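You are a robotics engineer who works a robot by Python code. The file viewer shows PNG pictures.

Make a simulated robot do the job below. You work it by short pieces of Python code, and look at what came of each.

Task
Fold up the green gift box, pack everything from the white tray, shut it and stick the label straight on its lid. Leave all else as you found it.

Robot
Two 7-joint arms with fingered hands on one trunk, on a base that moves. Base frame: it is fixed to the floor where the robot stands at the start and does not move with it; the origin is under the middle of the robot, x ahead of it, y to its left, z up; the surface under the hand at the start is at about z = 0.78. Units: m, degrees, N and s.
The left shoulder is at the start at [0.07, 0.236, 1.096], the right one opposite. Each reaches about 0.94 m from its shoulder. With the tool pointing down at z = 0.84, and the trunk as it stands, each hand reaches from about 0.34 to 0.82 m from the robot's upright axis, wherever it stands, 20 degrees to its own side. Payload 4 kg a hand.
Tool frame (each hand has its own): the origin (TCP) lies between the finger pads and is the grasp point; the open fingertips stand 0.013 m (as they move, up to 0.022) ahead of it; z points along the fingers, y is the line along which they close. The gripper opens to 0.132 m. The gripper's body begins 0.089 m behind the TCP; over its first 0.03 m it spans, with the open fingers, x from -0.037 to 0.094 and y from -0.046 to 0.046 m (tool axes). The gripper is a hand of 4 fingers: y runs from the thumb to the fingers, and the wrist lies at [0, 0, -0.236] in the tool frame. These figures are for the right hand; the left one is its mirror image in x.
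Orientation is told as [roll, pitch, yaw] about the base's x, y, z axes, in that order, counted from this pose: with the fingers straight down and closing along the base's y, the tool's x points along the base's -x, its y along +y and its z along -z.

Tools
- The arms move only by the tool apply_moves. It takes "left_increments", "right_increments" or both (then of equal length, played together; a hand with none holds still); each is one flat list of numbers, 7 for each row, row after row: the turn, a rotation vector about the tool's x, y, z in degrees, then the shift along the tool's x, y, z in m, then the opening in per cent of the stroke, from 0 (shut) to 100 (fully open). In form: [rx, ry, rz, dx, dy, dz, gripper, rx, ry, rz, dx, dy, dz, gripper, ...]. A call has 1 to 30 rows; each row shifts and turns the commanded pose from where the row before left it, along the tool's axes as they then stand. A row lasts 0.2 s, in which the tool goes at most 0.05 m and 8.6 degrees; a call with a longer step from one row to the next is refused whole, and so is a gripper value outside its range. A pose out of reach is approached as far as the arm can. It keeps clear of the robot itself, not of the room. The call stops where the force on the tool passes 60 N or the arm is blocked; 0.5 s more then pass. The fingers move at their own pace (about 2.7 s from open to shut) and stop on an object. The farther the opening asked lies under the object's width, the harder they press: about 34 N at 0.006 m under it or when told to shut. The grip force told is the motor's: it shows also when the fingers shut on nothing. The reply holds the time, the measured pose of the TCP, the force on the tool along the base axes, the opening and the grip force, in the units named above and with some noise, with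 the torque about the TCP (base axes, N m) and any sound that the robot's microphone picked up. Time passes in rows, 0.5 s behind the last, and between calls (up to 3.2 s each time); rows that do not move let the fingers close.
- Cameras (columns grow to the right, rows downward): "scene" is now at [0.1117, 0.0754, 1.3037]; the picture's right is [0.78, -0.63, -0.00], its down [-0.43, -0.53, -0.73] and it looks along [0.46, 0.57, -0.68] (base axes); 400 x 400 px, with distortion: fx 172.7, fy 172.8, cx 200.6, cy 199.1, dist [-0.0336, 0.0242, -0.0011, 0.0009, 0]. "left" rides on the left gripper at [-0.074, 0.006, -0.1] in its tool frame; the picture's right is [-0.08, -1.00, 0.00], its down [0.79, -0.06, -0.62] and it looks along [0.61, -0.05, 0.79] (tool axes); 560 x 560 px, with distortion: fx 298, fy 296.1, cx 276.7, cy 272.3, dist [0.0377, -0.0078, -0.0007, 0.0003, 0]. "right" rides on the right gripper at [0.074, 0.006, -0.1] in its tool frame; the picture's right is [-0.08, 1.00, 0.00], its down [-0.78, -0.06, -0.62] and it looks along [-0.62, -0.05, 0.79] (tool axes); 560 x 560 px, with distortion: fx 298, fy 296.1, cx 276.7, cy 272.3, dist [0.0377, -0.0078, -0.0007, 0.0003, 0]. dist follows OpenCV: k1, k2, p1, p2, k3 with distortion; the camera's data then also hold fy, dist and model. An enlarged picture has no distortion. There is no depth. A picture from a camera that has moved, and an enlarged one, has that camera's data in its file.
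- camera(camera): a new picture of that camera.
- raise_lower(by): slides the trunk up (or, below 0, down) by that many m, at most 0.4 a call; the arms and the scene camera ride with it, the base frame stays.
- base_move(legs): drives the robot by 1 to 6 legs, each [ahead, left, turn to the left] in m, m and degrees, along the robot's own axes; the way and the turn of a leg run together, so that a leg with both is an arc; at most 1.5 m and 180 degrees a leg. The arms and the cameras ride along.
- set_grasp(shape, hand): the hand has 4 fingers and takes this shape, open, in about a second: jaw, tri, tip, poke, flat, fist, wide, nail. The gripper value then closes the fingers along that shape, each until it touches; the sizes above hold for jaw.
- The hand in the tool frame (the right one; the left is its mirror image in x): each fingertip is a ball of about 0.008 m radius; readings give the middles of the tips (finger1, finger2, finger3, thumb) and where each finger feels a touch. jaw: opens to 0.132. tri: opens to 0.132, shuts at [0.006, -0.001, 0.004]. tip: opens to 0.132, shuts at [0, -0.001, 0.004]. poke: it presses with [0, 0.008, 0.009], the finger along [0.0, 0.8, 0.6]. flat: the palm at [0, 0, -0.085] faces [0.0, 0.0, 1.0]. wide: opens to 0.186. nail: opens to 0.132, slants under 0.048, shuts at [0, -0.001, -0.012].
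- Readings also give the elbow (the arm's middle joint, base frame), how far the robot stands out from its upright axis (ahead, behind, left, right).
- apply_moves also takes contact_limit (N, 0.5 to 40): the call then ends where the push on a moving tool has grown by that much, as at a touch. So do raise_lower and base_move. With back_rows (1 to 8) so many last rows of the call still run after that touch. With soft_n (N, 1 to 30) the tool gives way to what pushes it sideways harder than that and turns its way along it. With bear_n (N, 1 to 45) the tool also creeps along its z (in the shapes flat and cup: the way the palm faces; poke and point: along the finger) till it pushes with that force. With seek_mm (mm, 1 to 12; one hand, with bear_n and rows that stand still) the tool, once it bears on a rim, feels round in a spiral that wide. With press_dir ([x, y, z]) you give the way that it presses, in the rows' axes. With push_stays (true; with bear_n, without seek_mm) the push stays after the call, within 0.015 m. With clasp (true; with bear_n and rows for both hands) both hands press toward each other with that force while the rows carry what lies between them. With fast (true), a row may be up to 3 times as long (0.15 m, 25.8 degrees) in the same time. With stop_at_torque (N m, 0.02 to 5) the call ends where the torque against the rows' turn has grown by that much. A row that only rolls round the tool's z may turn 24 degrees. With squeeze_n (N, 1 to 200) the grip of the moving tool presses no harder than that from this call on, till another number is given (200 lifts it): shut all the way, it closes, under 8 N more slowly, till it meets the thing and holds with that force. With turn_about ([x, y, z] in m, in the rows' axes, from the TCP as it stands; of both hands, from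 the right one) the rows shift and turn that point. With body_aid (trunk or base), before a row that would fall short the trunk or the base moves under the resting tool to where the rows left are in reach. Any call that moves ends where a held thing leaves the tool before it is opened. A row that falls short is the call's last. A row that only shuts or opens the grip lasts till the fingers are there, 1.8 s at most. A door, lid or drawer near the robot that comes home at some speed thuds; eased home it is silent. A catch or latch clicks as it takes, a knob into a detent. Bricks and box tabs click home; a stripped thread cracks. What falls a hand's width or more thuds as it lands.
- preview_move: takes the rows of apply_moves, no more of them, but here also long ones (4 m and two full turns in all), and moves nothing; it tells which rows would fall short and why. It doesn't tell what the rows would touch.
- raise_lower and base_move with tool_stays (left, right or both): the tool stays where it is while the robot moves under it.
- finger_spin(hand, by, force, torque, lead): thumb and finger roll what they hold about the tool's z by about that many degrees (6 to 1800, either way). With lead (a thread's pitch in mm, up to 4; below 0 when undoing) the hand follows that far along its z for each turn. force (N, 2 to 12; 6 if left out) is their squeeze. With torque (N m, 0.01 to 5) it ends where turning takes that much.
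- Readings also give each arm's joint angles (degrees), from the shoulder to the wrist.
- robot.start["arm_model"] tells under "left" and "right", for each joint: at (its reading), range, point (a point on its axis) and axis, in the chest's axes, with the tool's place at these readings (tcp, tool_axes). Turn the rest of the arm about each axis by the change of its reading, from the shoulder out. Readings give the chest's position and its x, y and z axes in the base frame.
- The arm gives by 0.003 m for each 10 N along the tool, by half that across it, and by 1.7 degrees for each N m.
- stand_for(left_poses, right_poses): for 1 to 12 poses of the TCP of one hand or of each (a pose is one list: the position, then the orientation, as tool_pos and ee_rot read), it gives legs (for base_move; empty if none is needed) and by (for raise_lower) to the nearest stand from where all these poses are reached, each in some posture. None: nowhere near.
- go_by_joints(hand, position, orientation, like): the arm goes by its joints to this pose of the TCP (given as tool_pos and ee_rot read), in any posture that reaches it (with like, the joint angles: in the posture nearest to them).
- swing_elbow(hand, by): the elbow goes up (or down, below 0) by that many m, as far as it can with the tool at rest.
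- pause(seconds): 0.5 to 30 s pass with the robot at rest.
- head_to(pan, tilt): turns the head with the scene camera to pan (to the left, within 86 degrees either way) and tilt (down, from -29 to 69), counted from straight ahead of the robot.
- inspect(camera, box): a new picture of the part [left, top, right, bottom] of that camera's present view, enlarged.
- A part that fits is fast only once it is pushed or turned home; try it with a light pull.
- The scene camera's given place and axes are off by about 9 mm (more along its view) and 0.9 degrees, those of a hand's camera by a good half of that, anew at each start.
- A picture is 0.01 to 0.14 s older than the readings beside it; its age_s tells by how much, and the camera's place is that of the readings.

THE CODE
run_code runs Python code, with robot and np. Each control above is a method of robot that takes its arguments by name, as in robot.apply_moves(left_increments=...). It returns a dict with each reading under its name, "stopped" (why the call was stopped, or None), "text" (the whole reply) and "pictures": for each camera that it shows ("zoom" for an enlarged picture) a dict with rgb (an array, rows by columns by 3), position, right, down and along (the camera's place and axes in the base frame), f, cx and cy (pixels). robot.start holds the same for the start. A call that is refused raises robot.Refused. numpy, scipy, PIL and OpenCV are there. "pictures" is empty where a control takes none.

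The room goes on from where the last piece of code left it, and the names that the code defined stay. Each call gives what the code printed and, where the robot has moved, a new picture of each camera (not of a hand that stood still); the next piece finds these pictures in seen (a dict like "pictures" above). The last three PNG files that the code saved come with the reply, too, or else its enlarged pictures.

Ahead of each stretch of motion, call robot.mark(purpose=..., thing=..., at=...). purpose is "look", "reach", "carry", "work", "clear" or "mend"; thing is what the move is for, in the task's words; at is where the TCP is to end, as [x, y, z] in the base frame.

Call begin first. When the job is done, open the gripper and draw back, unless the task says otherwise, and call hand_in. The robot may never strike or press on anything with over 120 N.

Request:
begin()

```text
The code runs in /workdir/runs/start0.
time_s: 0.0
left_tool_pos: [0.2411, 0.7494, 0.9962]
left_ee_rot: [0.0, 0.2, -0.1]
left_force: [0.1, 0.6, 0.1]
left_wrist_torque: [0.03, 0.02, 0.01]
left_width: 0.1318
left_grasp_force: 0.0
left_shape: jaw
left_fingertips: [[-0.0232, 0.0739, 0.0043], [-0.0002, 0.0735, 0.0059], [0.0234, 0.0734, 0.0051], [0.0002, -0.0759, 0.0044]]
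left_joint angles: [13.0, 128.1, -36.0, 72.9, -83.8, 40.8, 148.7]
left_elbow: [0.0513, 0.5192, 1.2972]
right_tool_pos: [0.5572, 0.0542, 0.9162]
right_ee_rot: [-0.1, 0.1, 0.0]
right_force: [-0.8, 0.2, 0.8]
right_wrist_torque: [0.02, 0.03, -0.02]
right_width: 0.1318
right_grasp_force: 0.1
right_shape: jaw
right_fingertips: [[0.0231, 0.0744, 0.0048], [0.0008, 0.0743, 0.0053], [-0.023, 0.0738, 0.0056], [-0.0005, -0.0755, 0.0037]]
right_joint angles: [115.2, -3.3, -105.3, 69.1, -83.6, 29.3, 70.7]
right_elbow: [0.3865, -0.1853, 1.2329]
trunk travel left (down, up): [-0.575, 0.365]
robot x, y, heading: [-0.003, 0.0008, -0.1]
stands out: [0.608, 0.288, 0.833, 0.294]
chest position: [0.0026, 0.0024, 1.0946]
chest axes: [[1.0, 0.0, -0.0027], [0.0, 1.0, -0.0026], [0.0027, 0.0026, 1.0]]
head pan, tilt: [51.1, 42.6]
at 0 s; pictures: scene, right, left
```

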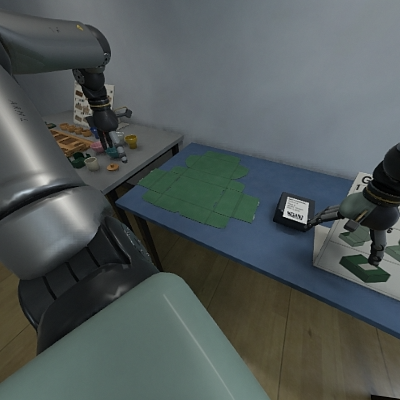

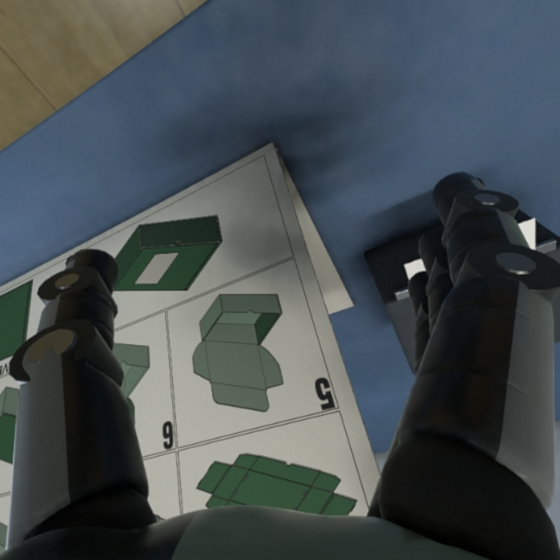

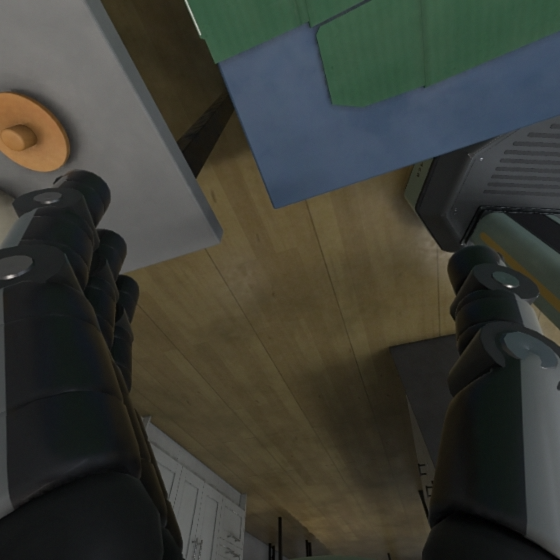

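```python
import json, os
from PIL import Image
print(robot.start.keys())
print(robot.start['arm_model'])
def save(p,name):
    Image.fromarray(p['rgb'] if isinstance(p,dict) else p).save(name)
r=robot.inspect(camera='scene',box=[125,125,275,275])
print(r['text'])
z=r['pictures']['zoom']; print({k:v for k,v in z.items() if k!='rgb'}, z['rgb'].shape)
save(z,'a.png')
r=robot.inspect(camera='scene',box=[260,160,400,300])
save(r['pictures']['zoom'],'b.png')
r=robot.inspect(camera='scene',box=[30,60,190,220])
save(r['pictures']['zoom'],'c.png')
print({k:v for k,v in robot.start['pictures']['scene'].items() if k!='rgb'})
```

```text
dict_keys(['stopped', 'text', 'time_s', 'left_tool_pos', 'left_ee_rot', 'left_force', 'left_wrist_torque', 'left_width', 'left_grasp_force', 'left_shape', 'left_fingertips', 'left_joint angles', 'left_elbow', 'right_tool_pos', 'right_ee_rot', 'right_force', 'right_wrist_torque', 'right_width', 'right_grasp_force', 'right_shape', 'right_fingertips', 'right_joint angles', 'right_elbow', 'trunk travel left (down, up)', 'robot x, y, heading', 'stands out', 'chest position', 'chest axes', 'head pan, tilt', 'pictures', 'arm_model'])
{'left': {'at': [13.01, 128.12, -35.98, 72.93, -83.77, 40.77, 148.66], 'range': [[-66.0, 170.0], [-23.0, 147.0], [-147.0, 147.0], [2.0, 144.0], [-84.0, 84.0], [-115.0, 115.0], [-172.0, 172.0]], 'point': [[0.067, 0.1594, 0.0009], [0.067, 0.2326, 0.0011], [0.0524, 0.3144, 0.0639], [0.0462, 0.5167, 0.2023], [0.2615, 0.6988, 0.2015], [0.2351, 0.7429, 0.1422], [0.2353, 0.7431, 0.0872]], 'axis': [[0.0, -1.0, -0.0026], [0.9737, -0.0006, 0.2277], [0.1406, -0.7851, -0.6032], [-0.4272, 0.5016, -0.7523], [0.3965, -0.6438, -0.6544], [-0.8541, -0.52, -0.0059], [-0.0041, -0.0047, 1.0]], 'slides': [False, False, False, False, False, False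, False], 'tcp': [0.236, 0.744, -0.0942], 'tool_axes': [[-1.0, 0.0001, -0.0041], [0.0001, 1.0, 0.0047], [0.0041, 0.0047, -1.0]]}, 'right': {'at': [115.16, -3.33, -105.35, 69.14, -83.63, 29.3, 70.75], 'range': [[-66.0, 170.0], [-23.0, 147.0], [-147.0, 147.0], [2.0, 144.0], [-84.0, 84.0], [-115.0, 115.0], [-172.0, 172.0]], 'point': [[0.067, -0.1652, 0.0], [0.067, -0.2384, -0.0002], [0.1611, -0.2325, 0.0443], [0.3825, -0.1884, 0.14], [0.5146, 0.0605, 0.1297], [0.5512, 0.0481, 0.0614], [0.5514, 0.0483, 0.0064]], 'axis': [[0.0, -1.0, -0.0026], [0.4275, 0.0024, -0.904], [0.9025, 0.057, 0.427], [-0.4262, 0.2619, 0.8659], [0.8211, -0.2897, 0.4918], [0.33, 0.944, 0.0051], [0.0042, 0.0039, -1.0]], 'slides': [False, False, False, False, False, False, False], 'tcp': [0.5522, 0.049, -0.1749], 'tool_axes': [[-1.0, 0.0003, -0.0042], [0.0003, 1.0, 0.0039], [0.0042, 0.0039, -1.0]]}}
2.64 times; it has an f, cx and cy of its own
{'position': array([0.1117, 0.0754, 1.3037]), 'right': array([ 7.780e-01, -6.282e-01, -4.000e-04]), 'down': array([-0.4275, -0.529 , -0.7331]), 'along': array([ 0.4603,  0.5706, -0.6801]), 'f': 455.7, 'cx': 201.8, 'cy': 197.1, 'age_s': 0.034} (400, 400, 3)
{'position': array([0.1117, 0.0754, 1.3037]), 'right': array([ 7.780e-01, -6.282e-01, -4.000e-04]), 'down': array([-0.4275, -0.529 , -0.7331]), 'along': array([ 0.4603,  0.5706, -0.6801]), 'f': 172.7, 'cx': 200.6, 'cy': 199.1, 'fy': 172.8, 'dist': array([-0.0336,  0.0242, -0.0011,  0.0009,  0.    ]), 'model': 'radial', 'age_s': 0.034}
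at 0 s; pictures: a.png, b.png, c.png
```

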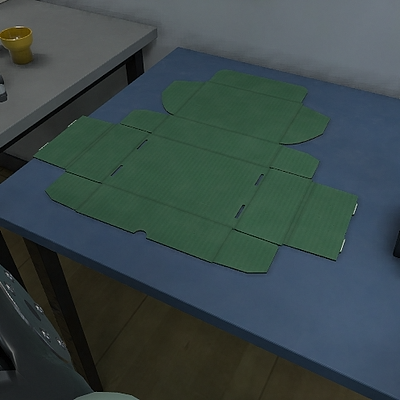

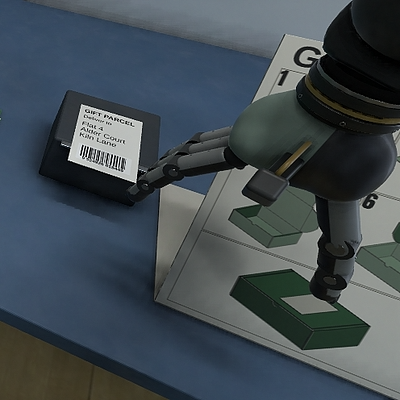

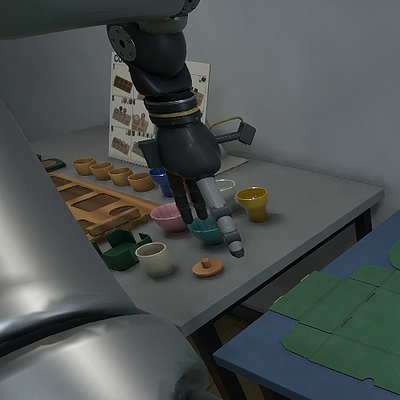

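```python
robot.mark(purpose="look", thing="white tray", at=[0.5572,0.0542,0.9162])
r=robot.head_to(pan=-12,tilt=40)
print(r['text'])
p=r['pictures'].get('scene') or robot.camera(camera='scene')['pictures']['scene']
print({k:v for k,v in p.items() if k!='rgb'})
save(p,'a.png')
```

```text
time_s: 1.7
left_tool_pos: [0.241, 0.7491, 0.996]
left_ee_rot: [-0.1, 0.2, -0.1]
left_force: [-0.4, -0.5, 0.6]
left_wrist_torque: [-0.03, 0.05, 0.0]
left_width: 0.1318
left_grasp_force: 0.0
left_shape: jaw
left_fingertips: [[-0.0232, 0.0739, 0.0043], [-0.0002, 0.0735, 0.0059], [0.0234, 0.0734, 0.0051], [0.0002, -0.0759, 0.0044]]
left_joint angles: [12.9, 128.1, -36.0, 72.9, -83.8, 40.8, 148.6]
left_elbow: [0.0513, 0.5192, 1.2972]
right_tool_pos: [0.5572, 0.0538, 0.9164]
right_ee_rot: [-0.1, 0.1, 0.0]
right_force: [0.6, 0.6, -0.7]
right_wrist_torque: [0.02, -0.01, 0.02]
right_width: 0.1318
right_grasp_force: 0.0
right_shape: jaw
right_fingertips: [[0.0231, 0.0744, 0.0048], [0.0008, 0.0743, 0.0053], [-0.023, 0.0738, 0.0056], [-0.0005, -0.0755, 0.0037]]
right_joint angles: [115.2, -3.4, -105.4, 69.1, -83.7, 29.4, 70.6]
right_elbow: [0.3865, -0.1853, 1.2329]
trunk travel left (down, up): [-0.575, 0.365]
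robot x, y, heading: [-0.003, 0.0008, -0.1]
stands out: [0.608, 0.288, 0.832, 0.294]
chest position: [0.0026, 0.0024, 1.0946]
chest axes: [[1.0, 0.0, -0.0027], [0.0, 1.0, -0.0026], [0.0027, 0.0026, 1.0]]
head pan, tilt: [-11.9, 40.1]
{'position': array([ 0.1463, -0.0162,  1.308 ]), 'right': array([-0.2063, -0.9785,  0.0031]), 'down': array([-0.6321,  0.1309, -0.7638]), 'along': array([ 0.7469, -0.1596, -0.6455]), 'f': 172.7, 'cx': 200.6, 'cy': 199.1, 'fy': 172.8, 'dist': array([-0.0336,  0.0242, -0.0011,  0.0009,  0.    ]), 'model': 'radial', 'age_s': 0.026}
at 2 s; pictures: scene, a.png
```

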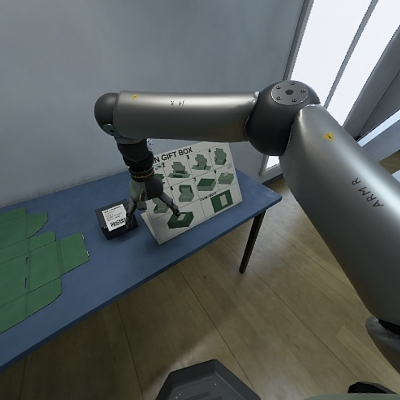

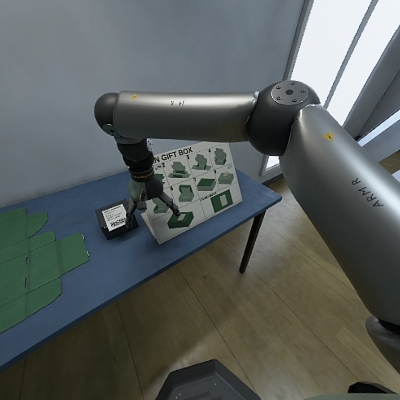

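```python
r=robot.inspect(camera='scene',box=[140,135,250,245]); save(r['pictures']['zoom'],'a.png')
r=robot.inspect(camera='scene',box=[168,135,238,205]); save(r['pictures']['zoom'],'b.png')
r=robot.inspect(camera='scene',box=[178,170,248,240]); save(r['pictures']['zoom'],'c.png')
```

```text
at 2 s; pictures: a.png, b.png, c.png
```

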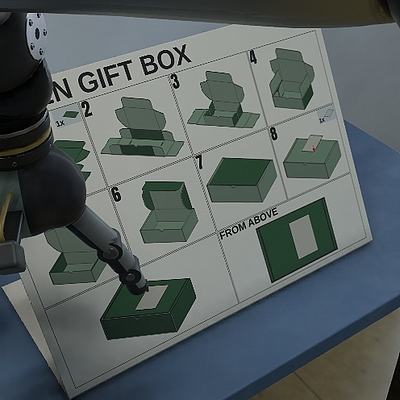

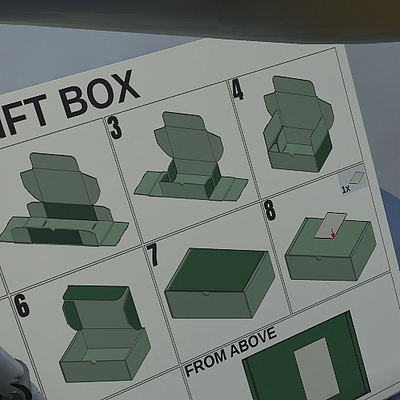

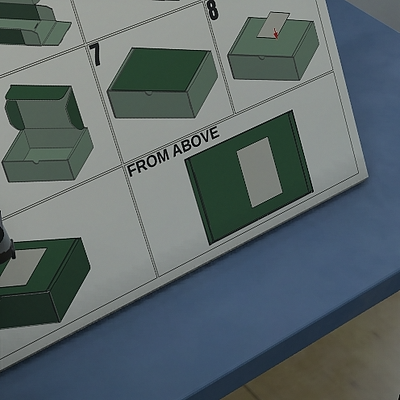

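```python
r=robot.inspect(camera='right',box=[0,140,400,540]); 
z=r['pictures']['zoom']; save(np.ascontiguousarray(z['rgb'][::-1,::-1]),'a.png')
r=robot.inspect(camera='left',box=[0,0,560,560]); save(r['pictures']['zoom'],'b.png')
r=robot.inspect(camera='scene',box=[200,100,330,230]); save(r['pictures']['zoom'],'c.png')
```

```text
at 2 s; pictures: a.png, b.png, c.png
```

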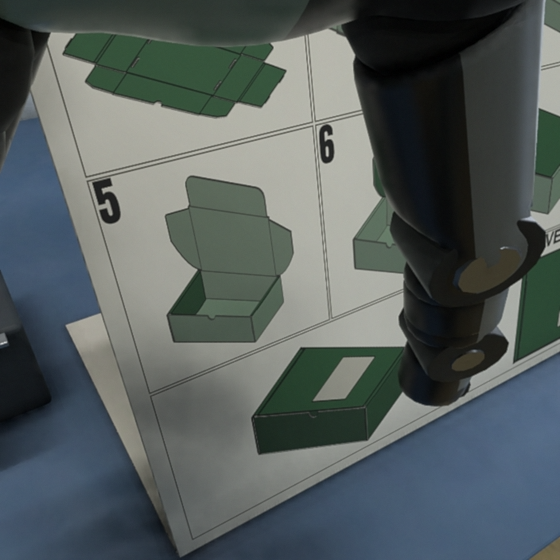

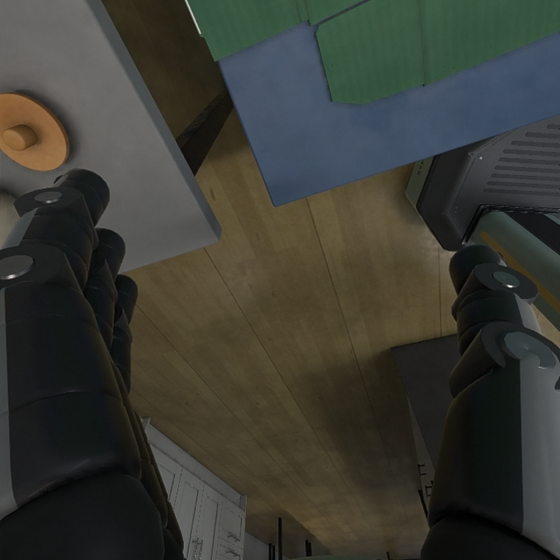

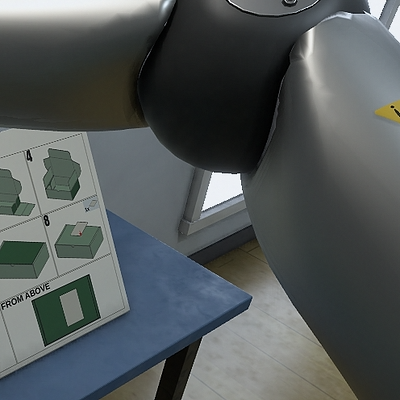

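```python
r=robot.inspect(camera='left',box=[360,320,560,520]); save(r['pictures']['zoom'],'b.png')
z=r['pictures']['zoom']; print({k:v for k,v in z.items() if k!='rgb'})
robot.mark(purpose="look", thing="white tray", at=[0.5572,0.0542,0.9162])
r=robot.head_to(pan=-86,tilt=25)
p=r['pictures'].get('scene') or robot.camera(camera='scene')['pictures']['scene']
print({k:v for k,v in p.items() if k!='rgb'})
```

```text
{'position': array([0.3151, 0.7548, 1.0956]), 'right': array([ 0.0751, -0.9972,  0.0021]), 'down': array([-0.7838, -0.0578,  0.6183]), 'along': array([-0.6165, -0.048 , -0.7859]), 'f': 847.4, 'cx': -227.7, 'cy': -133.5, 'age_s': 0.026}
{'position': array([ 0.0608, -0.1001,  1.3349]), 'right': array([-0.9976, -0.0696,  0.0029]), 'down': array([-0.0318,  0.418 , -0.9079]), 'along': array([ 0.062 , -0.9058, -0.4192]), 'f': 172.7, 'cx': 200.6, 'cy': 199.1, 'fy': 172.8, 'dist': array([-0.0336,  0.0242, -0.0011,  0.0009,  0.    ]), 'model': 'radial', 'age_s': 0.048}
at 4 s; pictures: scene, b.png
```

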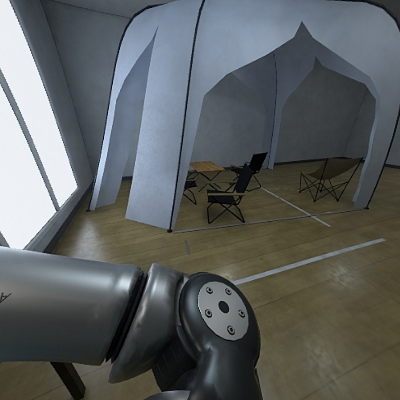

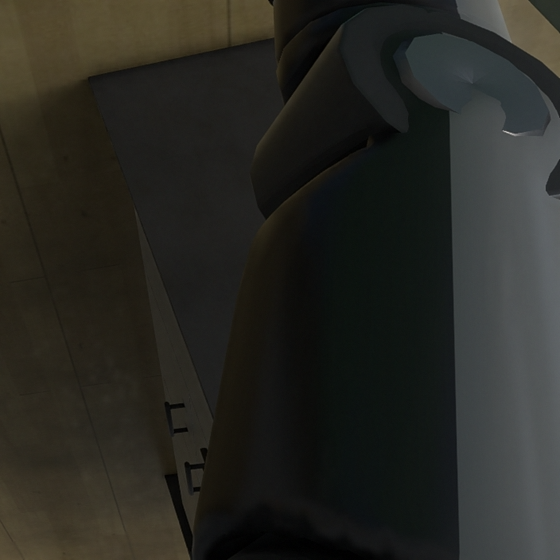

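```python
robot.mark(purpose="look", thing="white tray", at=[0.5572,0.0542,0.9162])
r=robot.head_to(pan=86,tilt=30)
p=r['pictures'].get('scene') or robot.camera(camera='scene')['pictures']['scene']
print({k:v for k,v in p.items() if k!='rgb'})
r=robot.inspect(camera='scene',box=[0,80,200,280]); save(r['pictures']['zoom'],'a.png')
r=robot.inspect(camera='scene',box=[130,100,300,270]); save(r['pictures']['zoom'],'b.png')
```

```text
{'position': array([0.0606, 0.1047, 1.3253]), 'right': array([ 0.9976, -0.0694, -0.0025]), 'down': array([-0.037 , -0.5009, -0.8647]), 'along': array([ 0.0588,  0.8627, -0.5023]), 'f': 172.7, 'cx': 200.6, 'cy': 199.1, 'fy': 172.8, 'dist': array([-0.0336,  0.0242, -0.0011,  0.0009,  0.    ]), 'model': 'radial', 'age_s': 0.04}
at 7 s; pictures: scene, a.png, b.png
```

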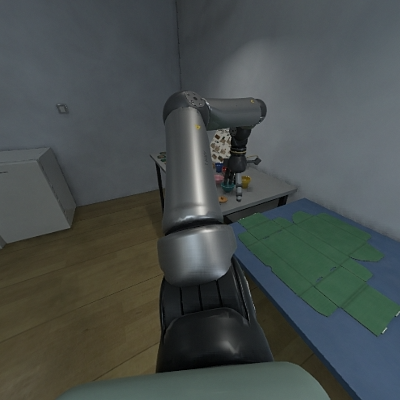

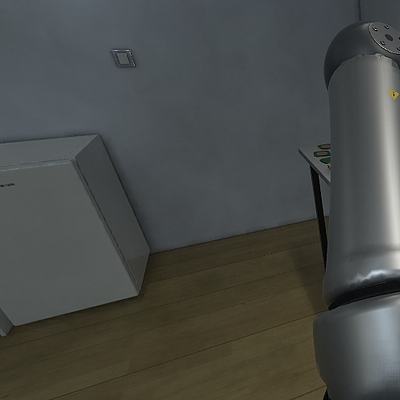

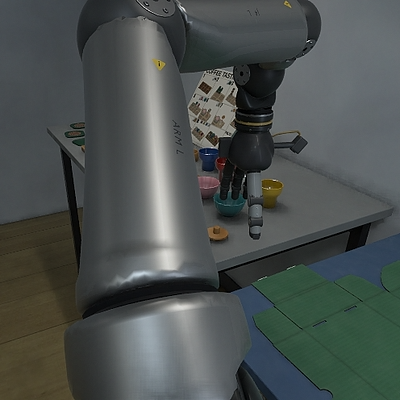

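```python
import cv2
from scipy.spatial.transform import Rotation as Rot
np.set_printoptions(precision=4,suppress=True,linewidth=160)
def ray(p,u,v):
    f=p['f']; fy=p.get('fy',f)
    if 'dist' in p:
        K=np.array([[f,0,p['cx']],[0,fy,p['cy']],[0,0,1.]])
        x,y=cv2.undistortPointsIter(np.array([[[u,v]]],float),K,np.array(p['dist'],float),None,None,(3,50,1e-9))[0,0]
    else:
        x=(u-p['cx'])/f; y=(v-p['cy'])/fy
    d=np.array(p['along'])+x*np.array(p['right'])+y*np.array(p['down'])
    return np.array(p['position']),d/np.linalg.norm(d)
def onz(p,u,v,z=0.78):
    o,d=ray(p,u,v); return o+d*(z-o[2])/d[2]
def proj(p,X):
    X=np.atleast_2d(X)-np.array(p['position'])
    c=np.stack([X@p['right'],X@p['down'],X@p['along']],1)
    f=p['f']; fy=p.get('fy',f)
    K=np.array([[f,0,p['cx']],[0,fy,p['cy']],[0,0,1.]])
    o,_=cv2.projectPoints(c,np.zeros(3),np.zeros(3),K,np.array(p.get('dist',np.zeros(5)),float))
    return o[:,0]
def tri(obs):
    A=np.zeros((3,3));b=np.zeros(3)
    for p,u,v in obs:
        o,d=ray(p,u,v); M=np.eye(3)-np.outer(d,d); A+=M; b+=M@o
    X=np.linalg.solve(A,b)
    return X,[float(np.linalg.norm(np.cross(X-ray(p,u,v)[0],ray(p,u,v)[1]))) for p,u,v in obs]
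S0=robot.start['pictures']['scene']; L0=robot.start['pictures']['left']; R0=robot.start['pictures']['right']
S3=seen['scene']
print('table FL', onz(S0,115,203), onz(L0,275,207), tri([(S0,115,203),(L0,275,207)]))
print('table BL', onz(S0,192,142))
print('table front', onz(S0,400,338))
Z0={'position':S0['position'],'right':S0['right'],'down':S0['down'],'along':S0['along'],'f':455.7,'cx':201.8,'cy':197.1}
for n,uv in dict(floorFL=(101,183),floorFR=(232,228),floorBR=(270,167),floorBL=(151,133),frontL=(74,211),frontR=(213,263),lidfarL=(209,79),lidfarR=(304,101),sideLfront=(33,156),sideRfront=(338,261),sideRback=(359,198)).items():
    print(n,onz(Z0,*uv))
for z in (0.75,0.85,0.9):
    print('counter',z,onz(L0,390,347,z),onz(L0,455,335,z),onz(L0,428,478,z))
print('grey table',onz(L0,222,238,0.76),onz(L0,100,0,0.76),onz(L0,130,270,0.76))
```

```text
table FL [0.158  0.7311 0.78  ] [0.1633 0.7451 0.78  ] (array([0.1586, 0.7446, 0.7695]), [0.0003720992134921714, 0.00037209921349212126])
table BL [0.786  1.0064 0.78  ]
table front [ 0.5281 -0.1552  0.78  ]
floorFL [0.3519 0.6538 0.78  ]
floorFR [0.4582 0.4292 0.78  ]
floorBR [0.6132 0.4994 0.78  ]
floorBL [0.5054 0.7245 0.78  ]
frontL [0.2825 0.6202 0.78  ]
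frontR [0.3899 0.3943 0.78  ]
lidfarL [0.7351 0.821  0.78  ]
lidfarR [0.834  0.6147 0.78  ]
sideLfront [0.2914 0.8014 0.78  ]
sideRfront [0.535  0.2818 0.78  ]
sideRback [0.6709 0.3465 0.78  ]
counter 0.75 [-0.1141  0.5149  0.75  ] [-0.072   0.4138  0.75  ] [-0.7347  0.2052  0.75  ]
counter 0.85 [0.01   0.5843 0.85  ] [0.0399 0.5124 0.85  ] [-0.4311  0.3642  0.85  ]
counter 0.9 [0.0721 0.619  0.9   ] [0.0959 0.5617 0.9   ] [-0.2793  0.4436  0.9   ]
grey table [0.1043 0.8105 0.76  ] [0.3249 0.9    0.76  ] [0.041  0.9415 0.76  ]
at 7 s; pictures: none, as the robot has not moved
```

```python
S1={'position': np.array([ 0.1463, -0.0162,  1.308 ]), 'right': np.array([-0.2063, -0.9785,  0.0031]), 'down': np.array([-0.6321,  0.1309, -0.7638]), 'along': np.array([ 0.7469, -0.1596, -0.6455]), 'f': 172.7, 'cx': 200.6, 'cy': 199.1, 'fy': 172.8, 'dist': np.array([-0.0336,  0.0242, -0.0011,  0.0009,  0.    ])}
for n,uv in dict(FR=(281,197),Redge=(236,168),front=(0,366),back=(0,208),back2=(120,173),cardL=(160,244),cardR=(242,201),cardtopL=(148,155),cardtopR=(228,143),dispFL=(106,239),dispFR=(137,226)).items():
    print(n,onz(S1,*uv))
print('counter floor',onz(L0,390,347,0),onz(L0,455,335,0),onz(L0,420,490,0))
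print('white cab', onz(L0,150,420,0),onz(L0,245,495,0))
print('fridge',onz(S3,70,228,0),onz(S3,5,244,0))
r=robot.inspect(camera='scene',box=[225,185,400,360]); Z3=r['pictures']['zoom']; save(Z3,'a.png')
r=robot.inspect(camera='left',box=[100,380,300,560]); save(r['pictures']['zoom'],'b.png')
r=robot.inspect(camera='right',box=[330,200,560,560]); save(r['pictures']['zoom'],'c.png')
```

```text
FR [ 0.6935 -0.5309  0.78  ]
Redge [ 0.9983 -0.4159  0.78  ]
front [0.2963 0.3954 0.78  ]
back [0.8765 0.7406 0.78  ]
back2 [1.081 0.263 0.78 ]
cardL [0.5399 0.0499 0.78  ]
cardR [ 0.7043 -0.3339  0.78  ]
cardtopL [1.285  0.1085 0.78  ]
cardtopR [ 1.3715 -0.4928  0.78  ]
dispFL [0.6025 0.2479 0.78  ]
dispFR [0.6453 0.1378 0.78  ]
counter floor [-1.0449 -0.0056  0.    ] [-0.9116 -0.3261  0.    ] [-3.3514 -1.0325  0.    ]
white cab [-2.029   1.5314  0.    ] [-3.6791  0.8009  0.    ]
fridge [-1.3979  1.8048  0.    ] [-1.9212  1.5834  0.    ]
at 7 s; pictures: a.png, b.png, c.png
```

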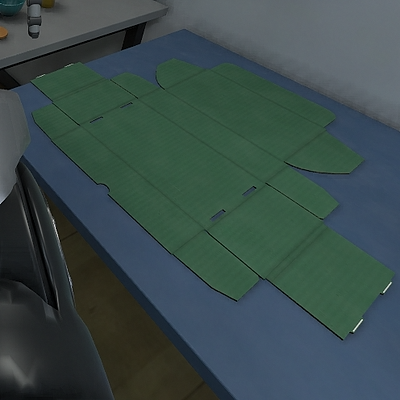

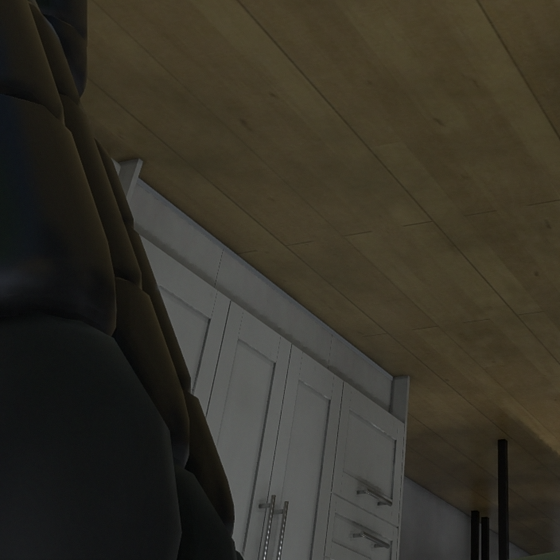

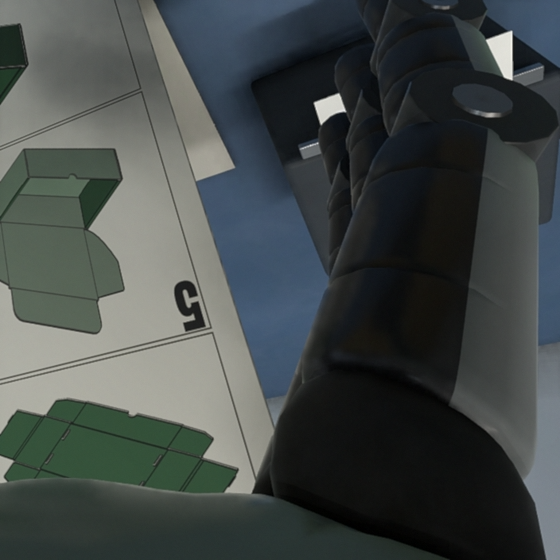

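```python
def zoom(cam,box,name=None,gain=1.0,scale=1):
    z=robot.inspect(camera=cam,box=[int(b) for b in box])['pictures']['zoom']
    if name:
        im=np.clip(z['rgb'].astype(float)*gain,0,255).astype(np.uint8)
        if scale!=1: im=cv2.resize(im,None,fx=scale,fy=scale,interpolation=cv2.INTER_CUBIC)
        save(im,name)
    return z
Za=zoom('scene',[334,275,400,341],'a.png',1.8,2)
Zb=zoom('scene',[282,260,348,326],'b.png',1.8,2)
Zc=zoom('scene',[325,215,391,281],'c.png',1.8,2)
```

```text
at 7 s; pictures: a.png, b.png, c.png
```

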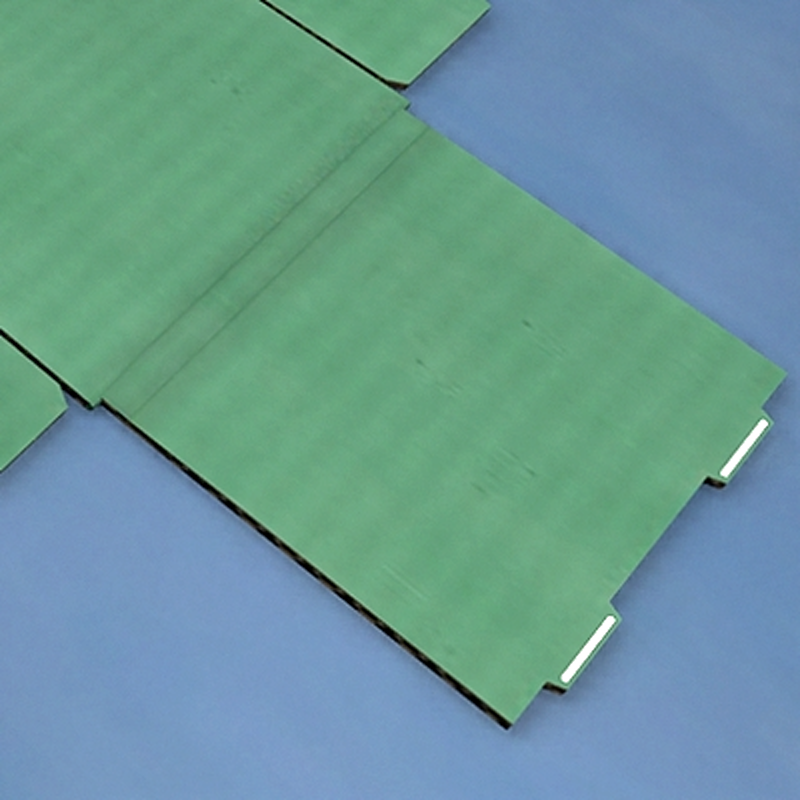

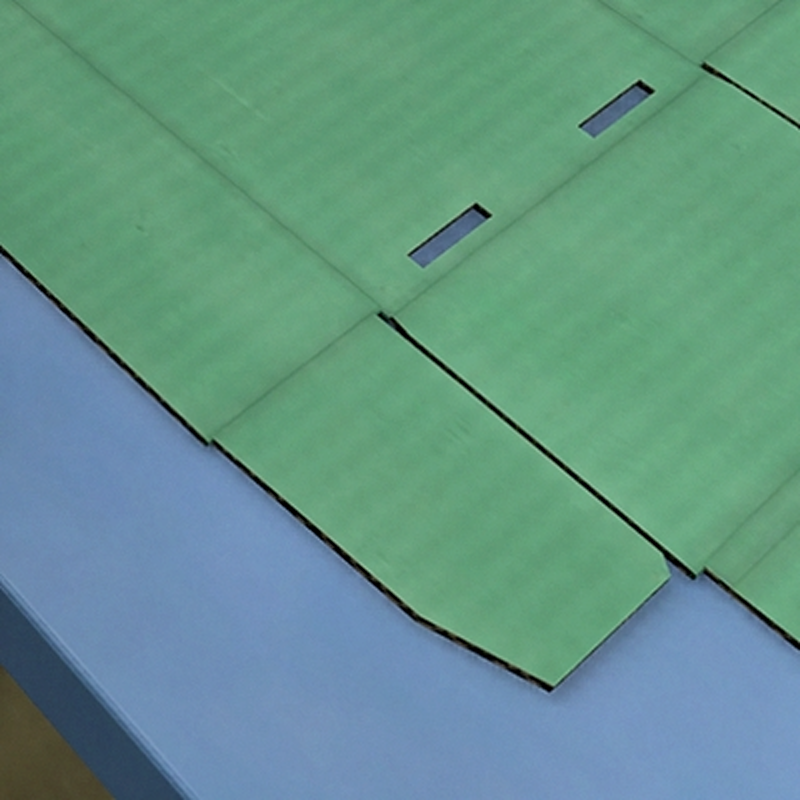

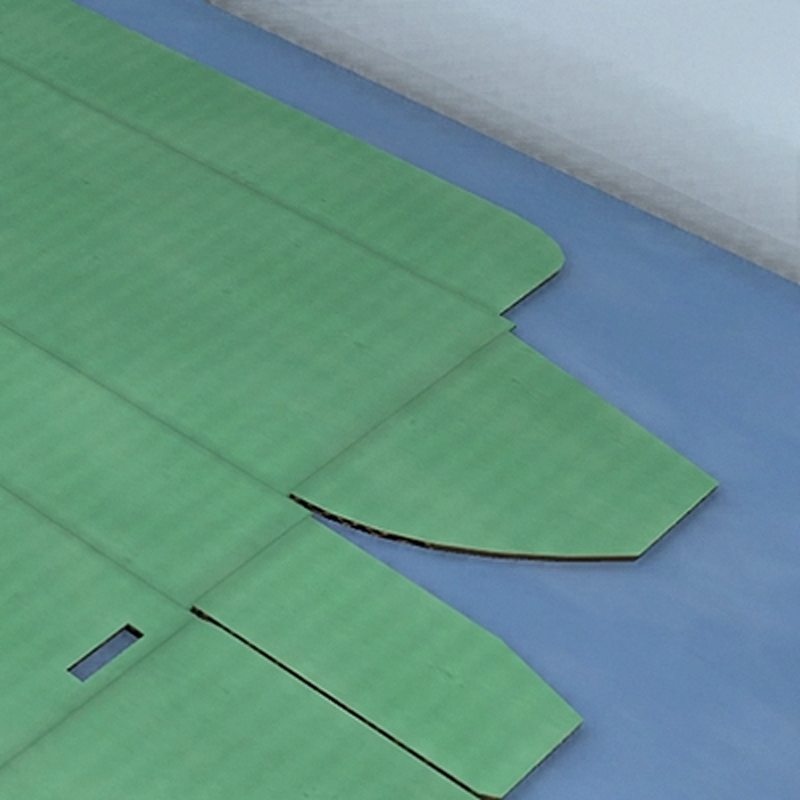

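```python
def hires(cam,box,tile=None,F=None):
    N=400 if cam=='scene' else 560
    tile=tile or (80 if cam=='scene' else 140)
    l,t,r,b=box
    l=max(0,l);t=max(0,t);r=min(N,r);b=min(N,b)
    def starts(a,c):
        n=max(1,int(np.ceil((c-a-tile)/(tile*0.88)))+1)
        return [int(round(min(max(x,0),N-tile))) for x in (np.linspace(a,c-tile,n) if n>1 else [(a+c-tile)/2])]
    T=[robot.inspect(camera=cam,box=[x,y,x+tile,y+tile])['pictures']['zoom'] for y in starts(t,b) for x in starts(l,r)]
    F=F or float(np.median([z['f'] for z in T]))
    x0=min(-z['cx']/z['f'] for z in T); x1=max((N-1-z['cx'])/z['f'] for z in T)
    y0=min(-z['cy']/z['f'] for z in T); y1=max((N-1-z['cy'])/z['f'] for z in T)
    W=int((x1-x0)*F)+1;H=int((y1-y0)*F)+1; cx=-x0*F; cy=-y0*F
    acc=np.zeros((H,W,3));wt=np.zeros((H,W))
    g=np.minimum(np.arange(N)+1,N-np.arange(N)).astype(np.float32); w0=np.minimum.outer(g,g)**2
    for z in T:
        s=F/z['f']; M=np.array([[s,0,cx-s*z['cx']],[0,s,cy-s*z['cy']]])
        im=cv2.warpAffine(z['rgb'].astype(np.float32),M,(W,H),flags=cv2.INTER_CUBIC,borderMode=cv2.BORDER_REPLICATE); w=cv2.warpAffine(w0,M,(W,H))
        acc+=im*w[...,None]; wt+=w
    rgb=np.clip(acc/np.maximum(wt,1e-6)[...,None],0,255).astype(np.uint8)
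    p={k:np.mean([z[k] for z in T],0) for k in ('position','right','down','along')}
    p.update(rgb=rgb,f=F,cx=cx,cy=cy); return p
def show(p,name,gain=1.6,box=None,scale=1,grid=0,pts=None,lines=None):
    im=np.clip(p['rgb'].astype(float)*gain,0,255).astype(np.uint8)
    l,t=0,0
    if box is not None:
        l,t,r,b=[int(v) for v in box]; l=max(l,0); t=max(t,0); im=im[t:b,l:r]
    if scale!=1: im=cv2.resize(im,None,fx=scale,fy=scale,interpolation=cv2.INTER_CUBIC if scale>1 else cv2.INTER_AREA)
    im=np.ascontiguousarray(im)
    tx=lambda u,v:(int(round((u-l+0.5)*scale-0.5)),int(round((v-t+0.5)*scale-0.5)))
    if grid:
        for u in range((l//grid+1)*grid,l+int(im.shape[1]/scale),grid):
            x=tx(u,0)[0]; cv2.line(im,(x,0),(x,8),(255,255,0),1); cv2.putText(im,str(u),(x+2,20),0,0.4,(255,255,0),1)
        for v in range((t//grid+1)*grid,t+int(im.shape[0]/scale),grid):
            y=tx(0,v)[1]; cv2.line(im,(0,y),(8,y),(255,255,0),1); cv2.putText(im,str(v),(10,y+4),0,0.4,(255,255,0),1)
    if pts is not None:
        for u,v in proj(p,np.array(pts)): cv2.drawMarker(im,tx(u,v),(255,0,0),cv2.MARKER_CROSS,9,1)
    if lines is not None:
        for Lx in lines:
            uv=proj(p,np.array(Lx))
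            for a,b_ in zip(uv[:-1],uv[1:]): cv2.line(im,tx(*a),tx(*b_),(255,0,0),1,cv2.LINE_AA)
    save(im,name)
HA=hires('scene',[230,195,400,345],tile=67)
print(HA['rgb'].shape,HA['f'])
show(HA,'a.png',1.8,grid=100)
HL=hires('left',[150,0,560,230])
show(HL,'b.png',1.6,grid=100,scale=0.7)
```

```text
(895, 1006, 3) 1016.5
at 7 s; pictures: a.png, b.png
```

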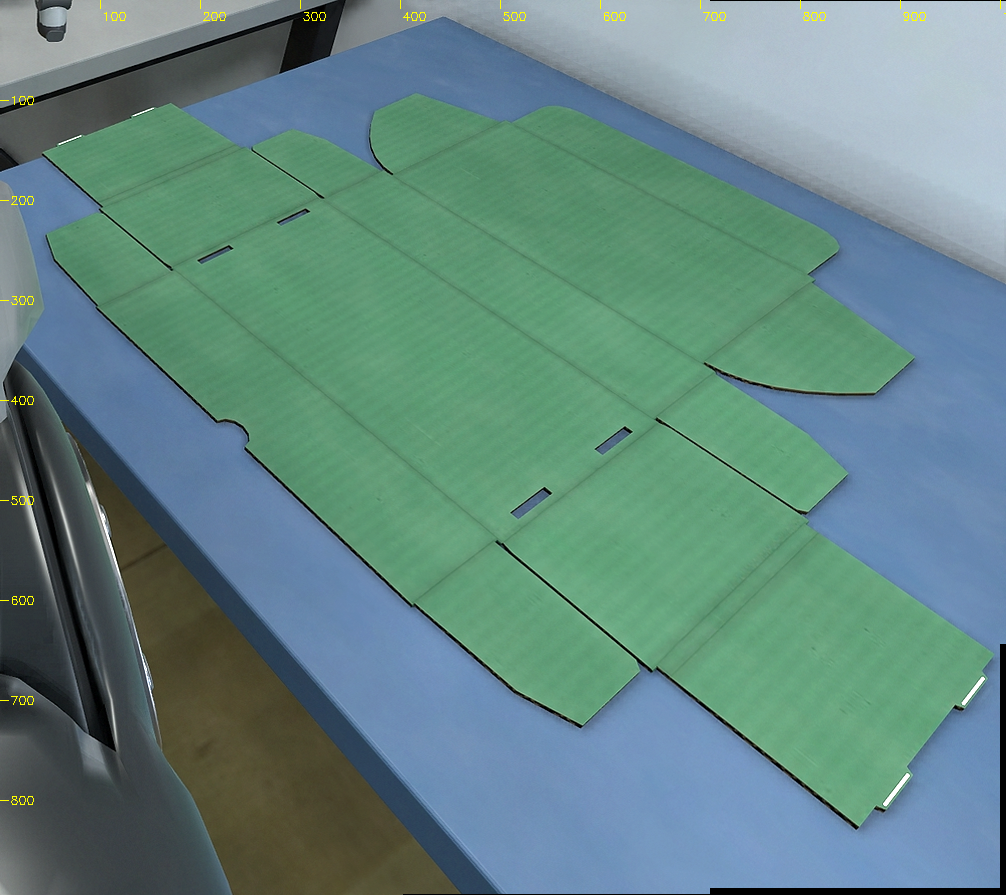

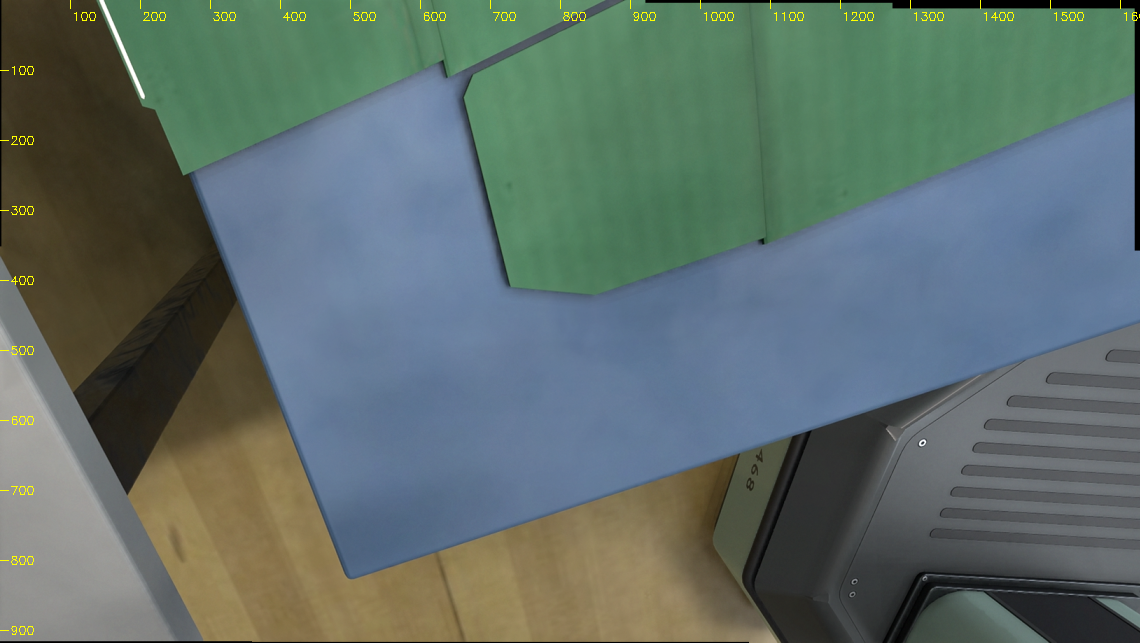

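```python
ptsA=dict(fFL=(174,269),fFR=(500,541),fBR=(659,419),fBL=(323,197),
 frontL=(97,306),frontR=(414,604),earFR_tipout=(581,724),earFR_tipin=(639,671),earFL_tipout=(46,235),
 sR_f=(652,669),sR_b=(808,521),sRi_f=(857,826),sRi_b=(993,656),sL_f=(101,210),sLi_f=(41,152),sLi_b=(171,103),sL_b=(250,149),
 lidBR=(706,363),lidBL=(391,173),lidTR=(816,282),lidTL=(508,121),wingR1=(914,358),wingR2=(876,393),wingL1=(417,94),wingL2=(374,110),
 earBR1=(848,474),earBR2=(807,512),earBL1=(293,129),slotFR1=(511,511),slotFR2=(545,487),slotFR3=(551,493),slotBR1=(595,448),slotBR2=(626,426),slotBR3=(632,432),slotFL1=(198,260),slotBL2=(306,208),tuckR=(839,245),notch1=(217,419),notch2=(246,448))
P={k:onz(HA,*v,0.783) for k,v in ptsA.items()}
c=np.mean([P[k] for k in('fFL','fFR','fBR','fBL')],0)
yv=(P['fFL']-P['fFR']+P['fBL']-P['fBR']); yv/=np.linalg.norm(yv); xv=np.array([yv[1],-yv[0],0])
print(c,np.degrees(np.arctan2(xv[1],xv[0])))
for k,v in P.items(): print(k,np.round([(v-c)@xv*1000,(v-c)@yv*1000],1))
for k,uv in dict(t1=(20,348),t2=(500,893),tb=(443,17),tb2=(1000,282),tl=(0,172)).items():
    v=onz(HA,*uv,0.78); print(k,np.round([(v-c)@xv*1000,(v-c)@yv*1000],1))
v=HA['position']-c; print('cam',v@xv,v@yv,v[2])
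```

```text
[0.487  0.5764 0.783 ] 25.118441906021935
fFL [-84.2 123.8]
fFR [ -84.6 -124.3]
fBR [  84.6 -124.5]
fBL [ 84.2 124.9]
frontL [-160.3  123.5]
frontR [-160.  -123.2]
earFR_tipout [-143.2 -199.6]
earFR_tipin [ -92.1 -200.1]
earFL_tipout [-143.6  200.1]
sR_f [ -85.3 -202.8]
sR_b [  82.  -203.3]
sRi_f [ -78.7 -283.4]
sRi_b [  73.8 -284.3]
sL_f [-85.7 201.6]
sLi_f [-78.5 285.5]
sLi_b [ 76.1 284.9]
sL_b [ 83.8 199.4]
lidBR [ 161.7 -116. ]
lidBL [161.1 117.7]
lidTR [ 318.2 -117. ]
lidTL [321.9 113.9]
wingR1 [ 289.1 -182.4]
wingR2 [ 230.1 -182.6]
wingL1 [290.2 181.9]
wingL2 [231.3 184.8]
earBR1 [ 140.  -200.7]
earBR2 [  88.3 -200.4]
earBL1 [141.2 201.1]
slotFR1 [ -60.7 -116.4]
slotFR2 [ -27.7 -117. ]
slotFR3 [ -28.6 -121. ]
slotBR1 [  26.6 -116.5]
slotBR2 [  60.6 -117.1]
slotBR3 [  59.1 -121.4]
slotFL1 [-61.2 122. ]
slotBL2 [ 60.5 122.4]
tuckR [ 381.8 -107.3]
notch1 [-160.2   12.4]
notch2 [-161.2  -11.5]
t1 [-231.   121.7]
t2 [-240.8 -219.7]
tb [456.  263.7]
tb2 [ 441.8 -182.7]
tl [-124.2  283.6]
cam -0.586345969518411 -0.24611684745290427 0.5423000000000001
at 7 s; pictures: none, as the robot has not moved
```

```python
from scipy.spatial.transform import Slerp
from scipy.optimize import least_squares
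RD=np.diag([-1.,1,-1])
def Rx(a): return Rot.from_euler('x',a,degrees=True).as_matrix()
def Ry(a): return Rot.from_euler('y',a,degrees=True).as_matrix()
def Rz(a): return Rot.from_euler('z',a,degrees=True).as_matrix()
def e2R(e): return Rot.from_euler('xyz',e,degrees=True).as_matrix()@RD
def R2e(R): return Rot.from_matrix(R@RD).as_euler('xyz',degrees=True)
ST={}
def upd(r):
    for k,v in r.items():
        if k not in('pictures','text'): ST[k]=v
    return r
def pose(h): return np.array(ST[h+'_tool_pos'],float),e2R(ST[h+'_ee_rot'])
GR={'left':100.,'right':100.}
def ang(Ra,Rb): return np.degrees(np.linalg.norm(Rot.from_matrix(Ra.T@Rb).as_rotvec()))
def interp(a,b,s):
    rv=Rot.from_matrix(a[1].T@b[1]).as_rotvec()
    return (a[0]+(b[0]-a[0])*s, a[1]@Rot.from_rotvec(rv*s).as_matrix(), a[2]+(b[2]-a[2])*s)
def nrows(a,b,v=0.04,w=8.0): return max(1,int(np.ceil(max(np.linalg.norm(b[0]-a[0])/v,ang(a[1],b[1])/w)-1e-9)))
def cur(h):
    p,R=pose(h); return (p,R,GR[h])
def path(h,wps,v=0.04,w=8.0,start=None):
    # wps: list of (pos,R,grip[,rows]); returns one pose per row
    a=start or cur(h); out=[]
    for wp in wps:
        b=(a[0] if wp[0] is None else np.array(wp[0],float), a[1] if wp[1] is None else wp[1], a[2] if wp[2] is None else float(wp[2]))
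        n=nrows(a,b,v,w)
        if len(wp)>3: n=max(nrows(a,b,0.048,8.4),wp[3])
        out+=[interp(a,b,(i+1)/n) for i in range(n)]; a=b
    return out
def resample(h,P,n,start=None):
    Q=[start or cur(h)]+P; out=[]
    for i in range(1,n+1):
        t=i*len(P)/n; k=min(int(np.floor(t)),len(P)-1); out.append(interp(Q[k],Q[k+1],t-k))
    return out
def incs(h,P,start=None):
    a=start or cur(h); o=[]
    for b in P:
        o+=list(np.degrees(Rot.from_matrix(a[1].T@b[1]).as_rotvec()))+list(a[1].T@(b[0]-a[0]))+[float(np.clip(b[2],0,100))]; a=b
    return [float(x) for x in o]
def brief(r,hs=('left','right')):
    print('t',r.get('time_s'),'stopped:',r.get('stopped'))
    for h in hs:
        p,R=pose(h)
        s=''
        if 'BOX' in globals(): s=' box%s'%np.round(toB(p)*1000,1)
        print(' ',h,np.array(ST[h+'_tool_pos']),s,'rot',ST[h+'_ee_rot'],'F',ST[h+'_force'],'w',ST[h+'_width'],'g',ST[h+'_grasp_force'],'q',np.round(ST[h+'_joint angles']).astype(int))
    known=('time_s','left_tool_pos','left_ee_rot','left_force:','left_wrist_torque','left_width','left_grasp_force','left_shape','left_fingertips','left_joint','left_elbow','right_tool_pos','right_ee_rot','right_force:','right_wrist_torque','right_width','right_grasp_force','right_shape','right_fingertips','right_joint','right_elbow','trunk travel','robot x','stands out','chest','head pan')
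    for l in r['text'].split('\n'):
        if l.strip() and not l.startswith(known): print('  |',l[:400])
def both(L,R_):
    if L is not None and R_ is not None and len(L)!=len(R_):
        n=max(len(L),len(R_)); L=resample('left',L,n) if len(L)<n else L; R_=resample('right',R_,n) if len(R_)<n else R_
    return L,R_
def prev(L=None,R=None):
    L,R=both(L,R); kw={}
    if L is not None: kw['left_increments']=incs('left',L)
    if R is not None: kw['right_increments']=incs('right',R)
    r=robot.preview_move(**kw); print(r['text']); return r
def go(L=None,R=None,quiet=False,**kw):
    L,R=both(L,R); n=len(L if L is not None else R)
    IL=incs('left',L) if L is not None else None; IR=incs('right',R) if R is not None else None
    for i in range(0,n,30):
        k=dict(kw)
        if IL: k['left_increments']=IL[7*i:7*(i+30)]
        if IR: k['right_increments']=IR[7*i:7*(i+30)]
        r=upd(robot.apply_moves(**k))
        if IL: GR['left']=k['left_increments'][-1]
        if IR: GR['right']=k['right_increments'][-1]
        if not quiet or r['stopped']: brief(r,[h for h,x in(('left',L),('right',R)) if x is not None])
        if r['stopped']: break
    return r
upd(robot.start)
AM=robot.start['arm_model']
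def fk(h,q):
    m=AM[h]; R=np.eye(3); t=np.zeros(3); pts=[]
    for i in range(7):
        a=np.array(m['axis'][i]); p=np.array(m['point'][i]); pts.append(R@p+t)
        Ri=Rot.from_rotvec(a/np.linalg.norm(a)*np.radians(q[i]-m['at'][i])).as_matrix()
        t=t+R@(p-Ri@p); R=R@Ri
    return R@np.array(m['tcp'])+t, R@np.array(m['tool_axes']).T, np.array(pts)
def ik(h,p,R,q0,chest=None):
    cp,cR=chest or (np.array(ST['chest position']),np.array(ST['chest axes']).T)
    pl=cR.T@(np.array(p)-cp); Rl=cR.T@R; rg=np.array(AM[h]['range'],float)
    q0=np.clip(np.array(q0,float),rg[:,0]+1,rg[:,1]-1)
    def f(q):
        a,b,_=fk(h,q); return np.r_[(a-pl)*1000,np.degrees(Rot.from_matrix(Rl.T@b).as_rotvec())*3,(q-q0)*0.003]
    s=least_squares(f,q0,bounds=(rg[:,0],rg[:,1])); e=f(s.x)
    return s.x,np.linalg.norm(e[:3]),np.linalg.norm(e[3:6])/3
TL=(np.array([0.47,0.24,0.98]),e2R([0,0,-180+1]),100)
TR=(np.array([0.45,-0.17,0.97]),e2R([0,0,60]),100)
for yaw in (-180,-240,-270,0,60,90):
    print(yaw,ik('left',[0.47,0.22,0.98],e2R([0,0,yaw]),[100,0,-90,90,-70,30,0]))
for yaw in (0,60,90,-90):
    print(yaw,ik('right',[0.47,-0.22,0.98],e2R([0,0,yaw]),ST['right_joint angles']))
print(fk('right',ST['right_joint angles'])[:2])
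```

```text
-180 (array([ 135.8167,   40.3335, -115.0911,  111.7804,  -84.    ,   33.6351,   65.528 ]), np.float64(0.00017792574297834213), np.float64(9.535002051092827e-05))
-240 (array([ 135.8144,   40.3286, -115.0961,  111.7661,  -84.    ,   33.634 ,    5.5169]), np.float64(0.00014032752013469995), np.float64(2.4208437400436806e-05))
-270 (array([ 135.8111,   40.3239, -115.0951,  111.7594,  -84.    ,   33.6335,  -24.4848]), np.float64(0.00015340702152444677), np.float64(2.7082944370483058e-05))
0 (array([ 135.8032,   40.3149, -115.0828,  111.7596,  -84.    ,   33.6335, -114.4715]), np.float64(0.0002726795656036576), np.float64(0.00013698453015827052))
60 (array([ 135.8076,   40.3193, -115.0919,  111.7556,  -84.    ,   33.6332,  -54.4829]), np.float64(0.0001841835235604124), np.float64(6.174872401353483e-05))
90 (array([ 135.8111,   40.3239, -115.0951,  111.7594,  -84.    ,   33.6335,  -24.4848]), np.float64(0.00015340704291313517), np.float64(2.7082956196318135e-05))
0 (array([ 135.7266,   40.2269, -114.951 ,  111.7843,  -84.    ,   33.6303,   65.6984]), np.float64(0.00015023392516325083), np.float64(5.7617989938886365e-05))
60 (array([ 135.7292,   40.2294, -114.9566,  111.7817,  -84.    ,   33.6301,    5.6915]), np.float64(0.00016339729164697062), np.float64(7.819388396779997e-05))
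90 (array([ 135.7289,   40.2284, -114.9586,  111.7775,  -84.    ,   33.6298,  -24.3124]), np.float64(0.00019643568738276658), np.float64(0.00010912411323609157))
-90 (array([ 135.7212,   40.219 , -114.9491,  111.7735,  -84.    ,   33.6295,  155.6958]), np.float64(0.0002559343960813475), np.float64(0.00014527582976248173))
(array([ 0.5526,  0.0493, -0.1742]), array([[-1.    , -0.0001,  0.0052],
       [-0.0001,  1.    ,  0.0056],
       [-0.0052,  0.0056, -1.    ]]))
at 7 s; pictures: none, as the robot has not moved
```

```python
def bestik(h,p,R,chest,n=6):
    rg=np.array(AM[h]['range'],float); mid=rg.mean(1); half=(rg[:,1]-rg[:,0])/2
    cp,cR=chest; pl=cR.T@(np.array(p)-cp); Rl=cR.T@R; best=None
    for q0 in ([90,30,-90,80,-60,20,0],[40,40,-50,90,-40,0,60],[120,20,-100,100,-70,30,-60])[:n]:
        def f(q):
            a,b,_=fk(h,q); return np.r_[(a-pl)*1000,np.degrees(Rot.from_matrix(Rl.T@b).as_rotvec())*3,((q-mid)/half)**4*0.5]
        s=least_squares(f,np.array(q0,float),bounds=(rg[:,0],rg[:,1]),max_nfev=60)
        if best is None or s.cost<best.cost: best=s
    e=f(best.x); return np.round(best.x).astype(int),round(np.linalg.norm(e[:6]),1)
for dz in (0,0.12,0.22):
    ch=(np.array([0,0,1.095+dz]),np.eye(3)); print('dz',dz)
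    for h,p,R in (('right',[0.40,-0.03,0.79],e2R([0,0,90])),('right',[0.72,-0.2,0.79],e2R([0,0,90])),('right',[0.56,-0.28,0.79],e2R([0,0,0])),('left',[0.56,0.03,0.79],Rx(-25)@e2R([0,0,90])),('right',[0.78,-0.1,0.95],Ry(-40)@e2R([0,0,0]))):
        print(h,p,bestik(h,p,R,ch,2))
```

```text
dz 0
right [0.4, -0.03, 0.79] (array([ 115,   12, -116,  119,  -61,   12,   14]), np.float64(0.0))
right [0.72, -0.2, 0.79] (array([ 100,    0, -145,   32,  -64,   51,  -51]), np.float64(0.0))
right [0.56, -0.28, 0.79] (array([ 113,   39, -125,   94,  -69,   16,   52]), np.float64(0.0))
left [0.56, 0.03, 0.79] (array([  96,   30, -104,   93,  -56,   16,  -23]), np.float64(0.0))
right [0.78, -0.1, 0.95] (array([ 109,   17, -105,   71,  -64,  -12,   54]), np.float64(0.0))
dz 0.12
right [0.4, -0.03, 0.79] (array([  96,   11, -118,  111,  -63,   -4,    7]), np.float64(0.0))
right [0.72, -0.2, 0.79] (array([  85,   -2, -147,   21,  -55,   48,  -48]), np.float64(2.7))
right [0.56, -0.28, 0.79] (array([  93,   39, -117,   86,  -66,    4,   47]), np.float64(0.0))
left [0.56, 0.03, 0.79] (array([ 79,  28, -99,  84, -55,   7, -35]), np.float64(0.0))
right [0.78, -0.1, 0.95] (array([ 92,  19, -96,  71, -59, -28,  46]), np.float64(0.0))
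dz 0.22
right [0.4, -0.03, 0.79] (array([  78,   12, -116,   98,  -63,  -15,   -5]), np.float64(0.0))
right [0.72, -0.2, 0.79] (array([  74,   -2, -147,   16,  -43,   42,  -42]), np.float64(16.5))
right [0.56, -0.28, 0.79] (array([  76,   36, -108,   74,  -63,   -4,   38]), np.float64(0.0))
left [0.56, 0.03, 0.79] (array([ 65,  23, -93,  70, -53,   2, -48]), np.float64(0.0))
right [0.78, -0.1, 0.95] (array([ 60,  18, -59,  67, -47, -53,   7]), np.float64(0.0))
at 7 s; pictures: none, as the robot has not moved
```

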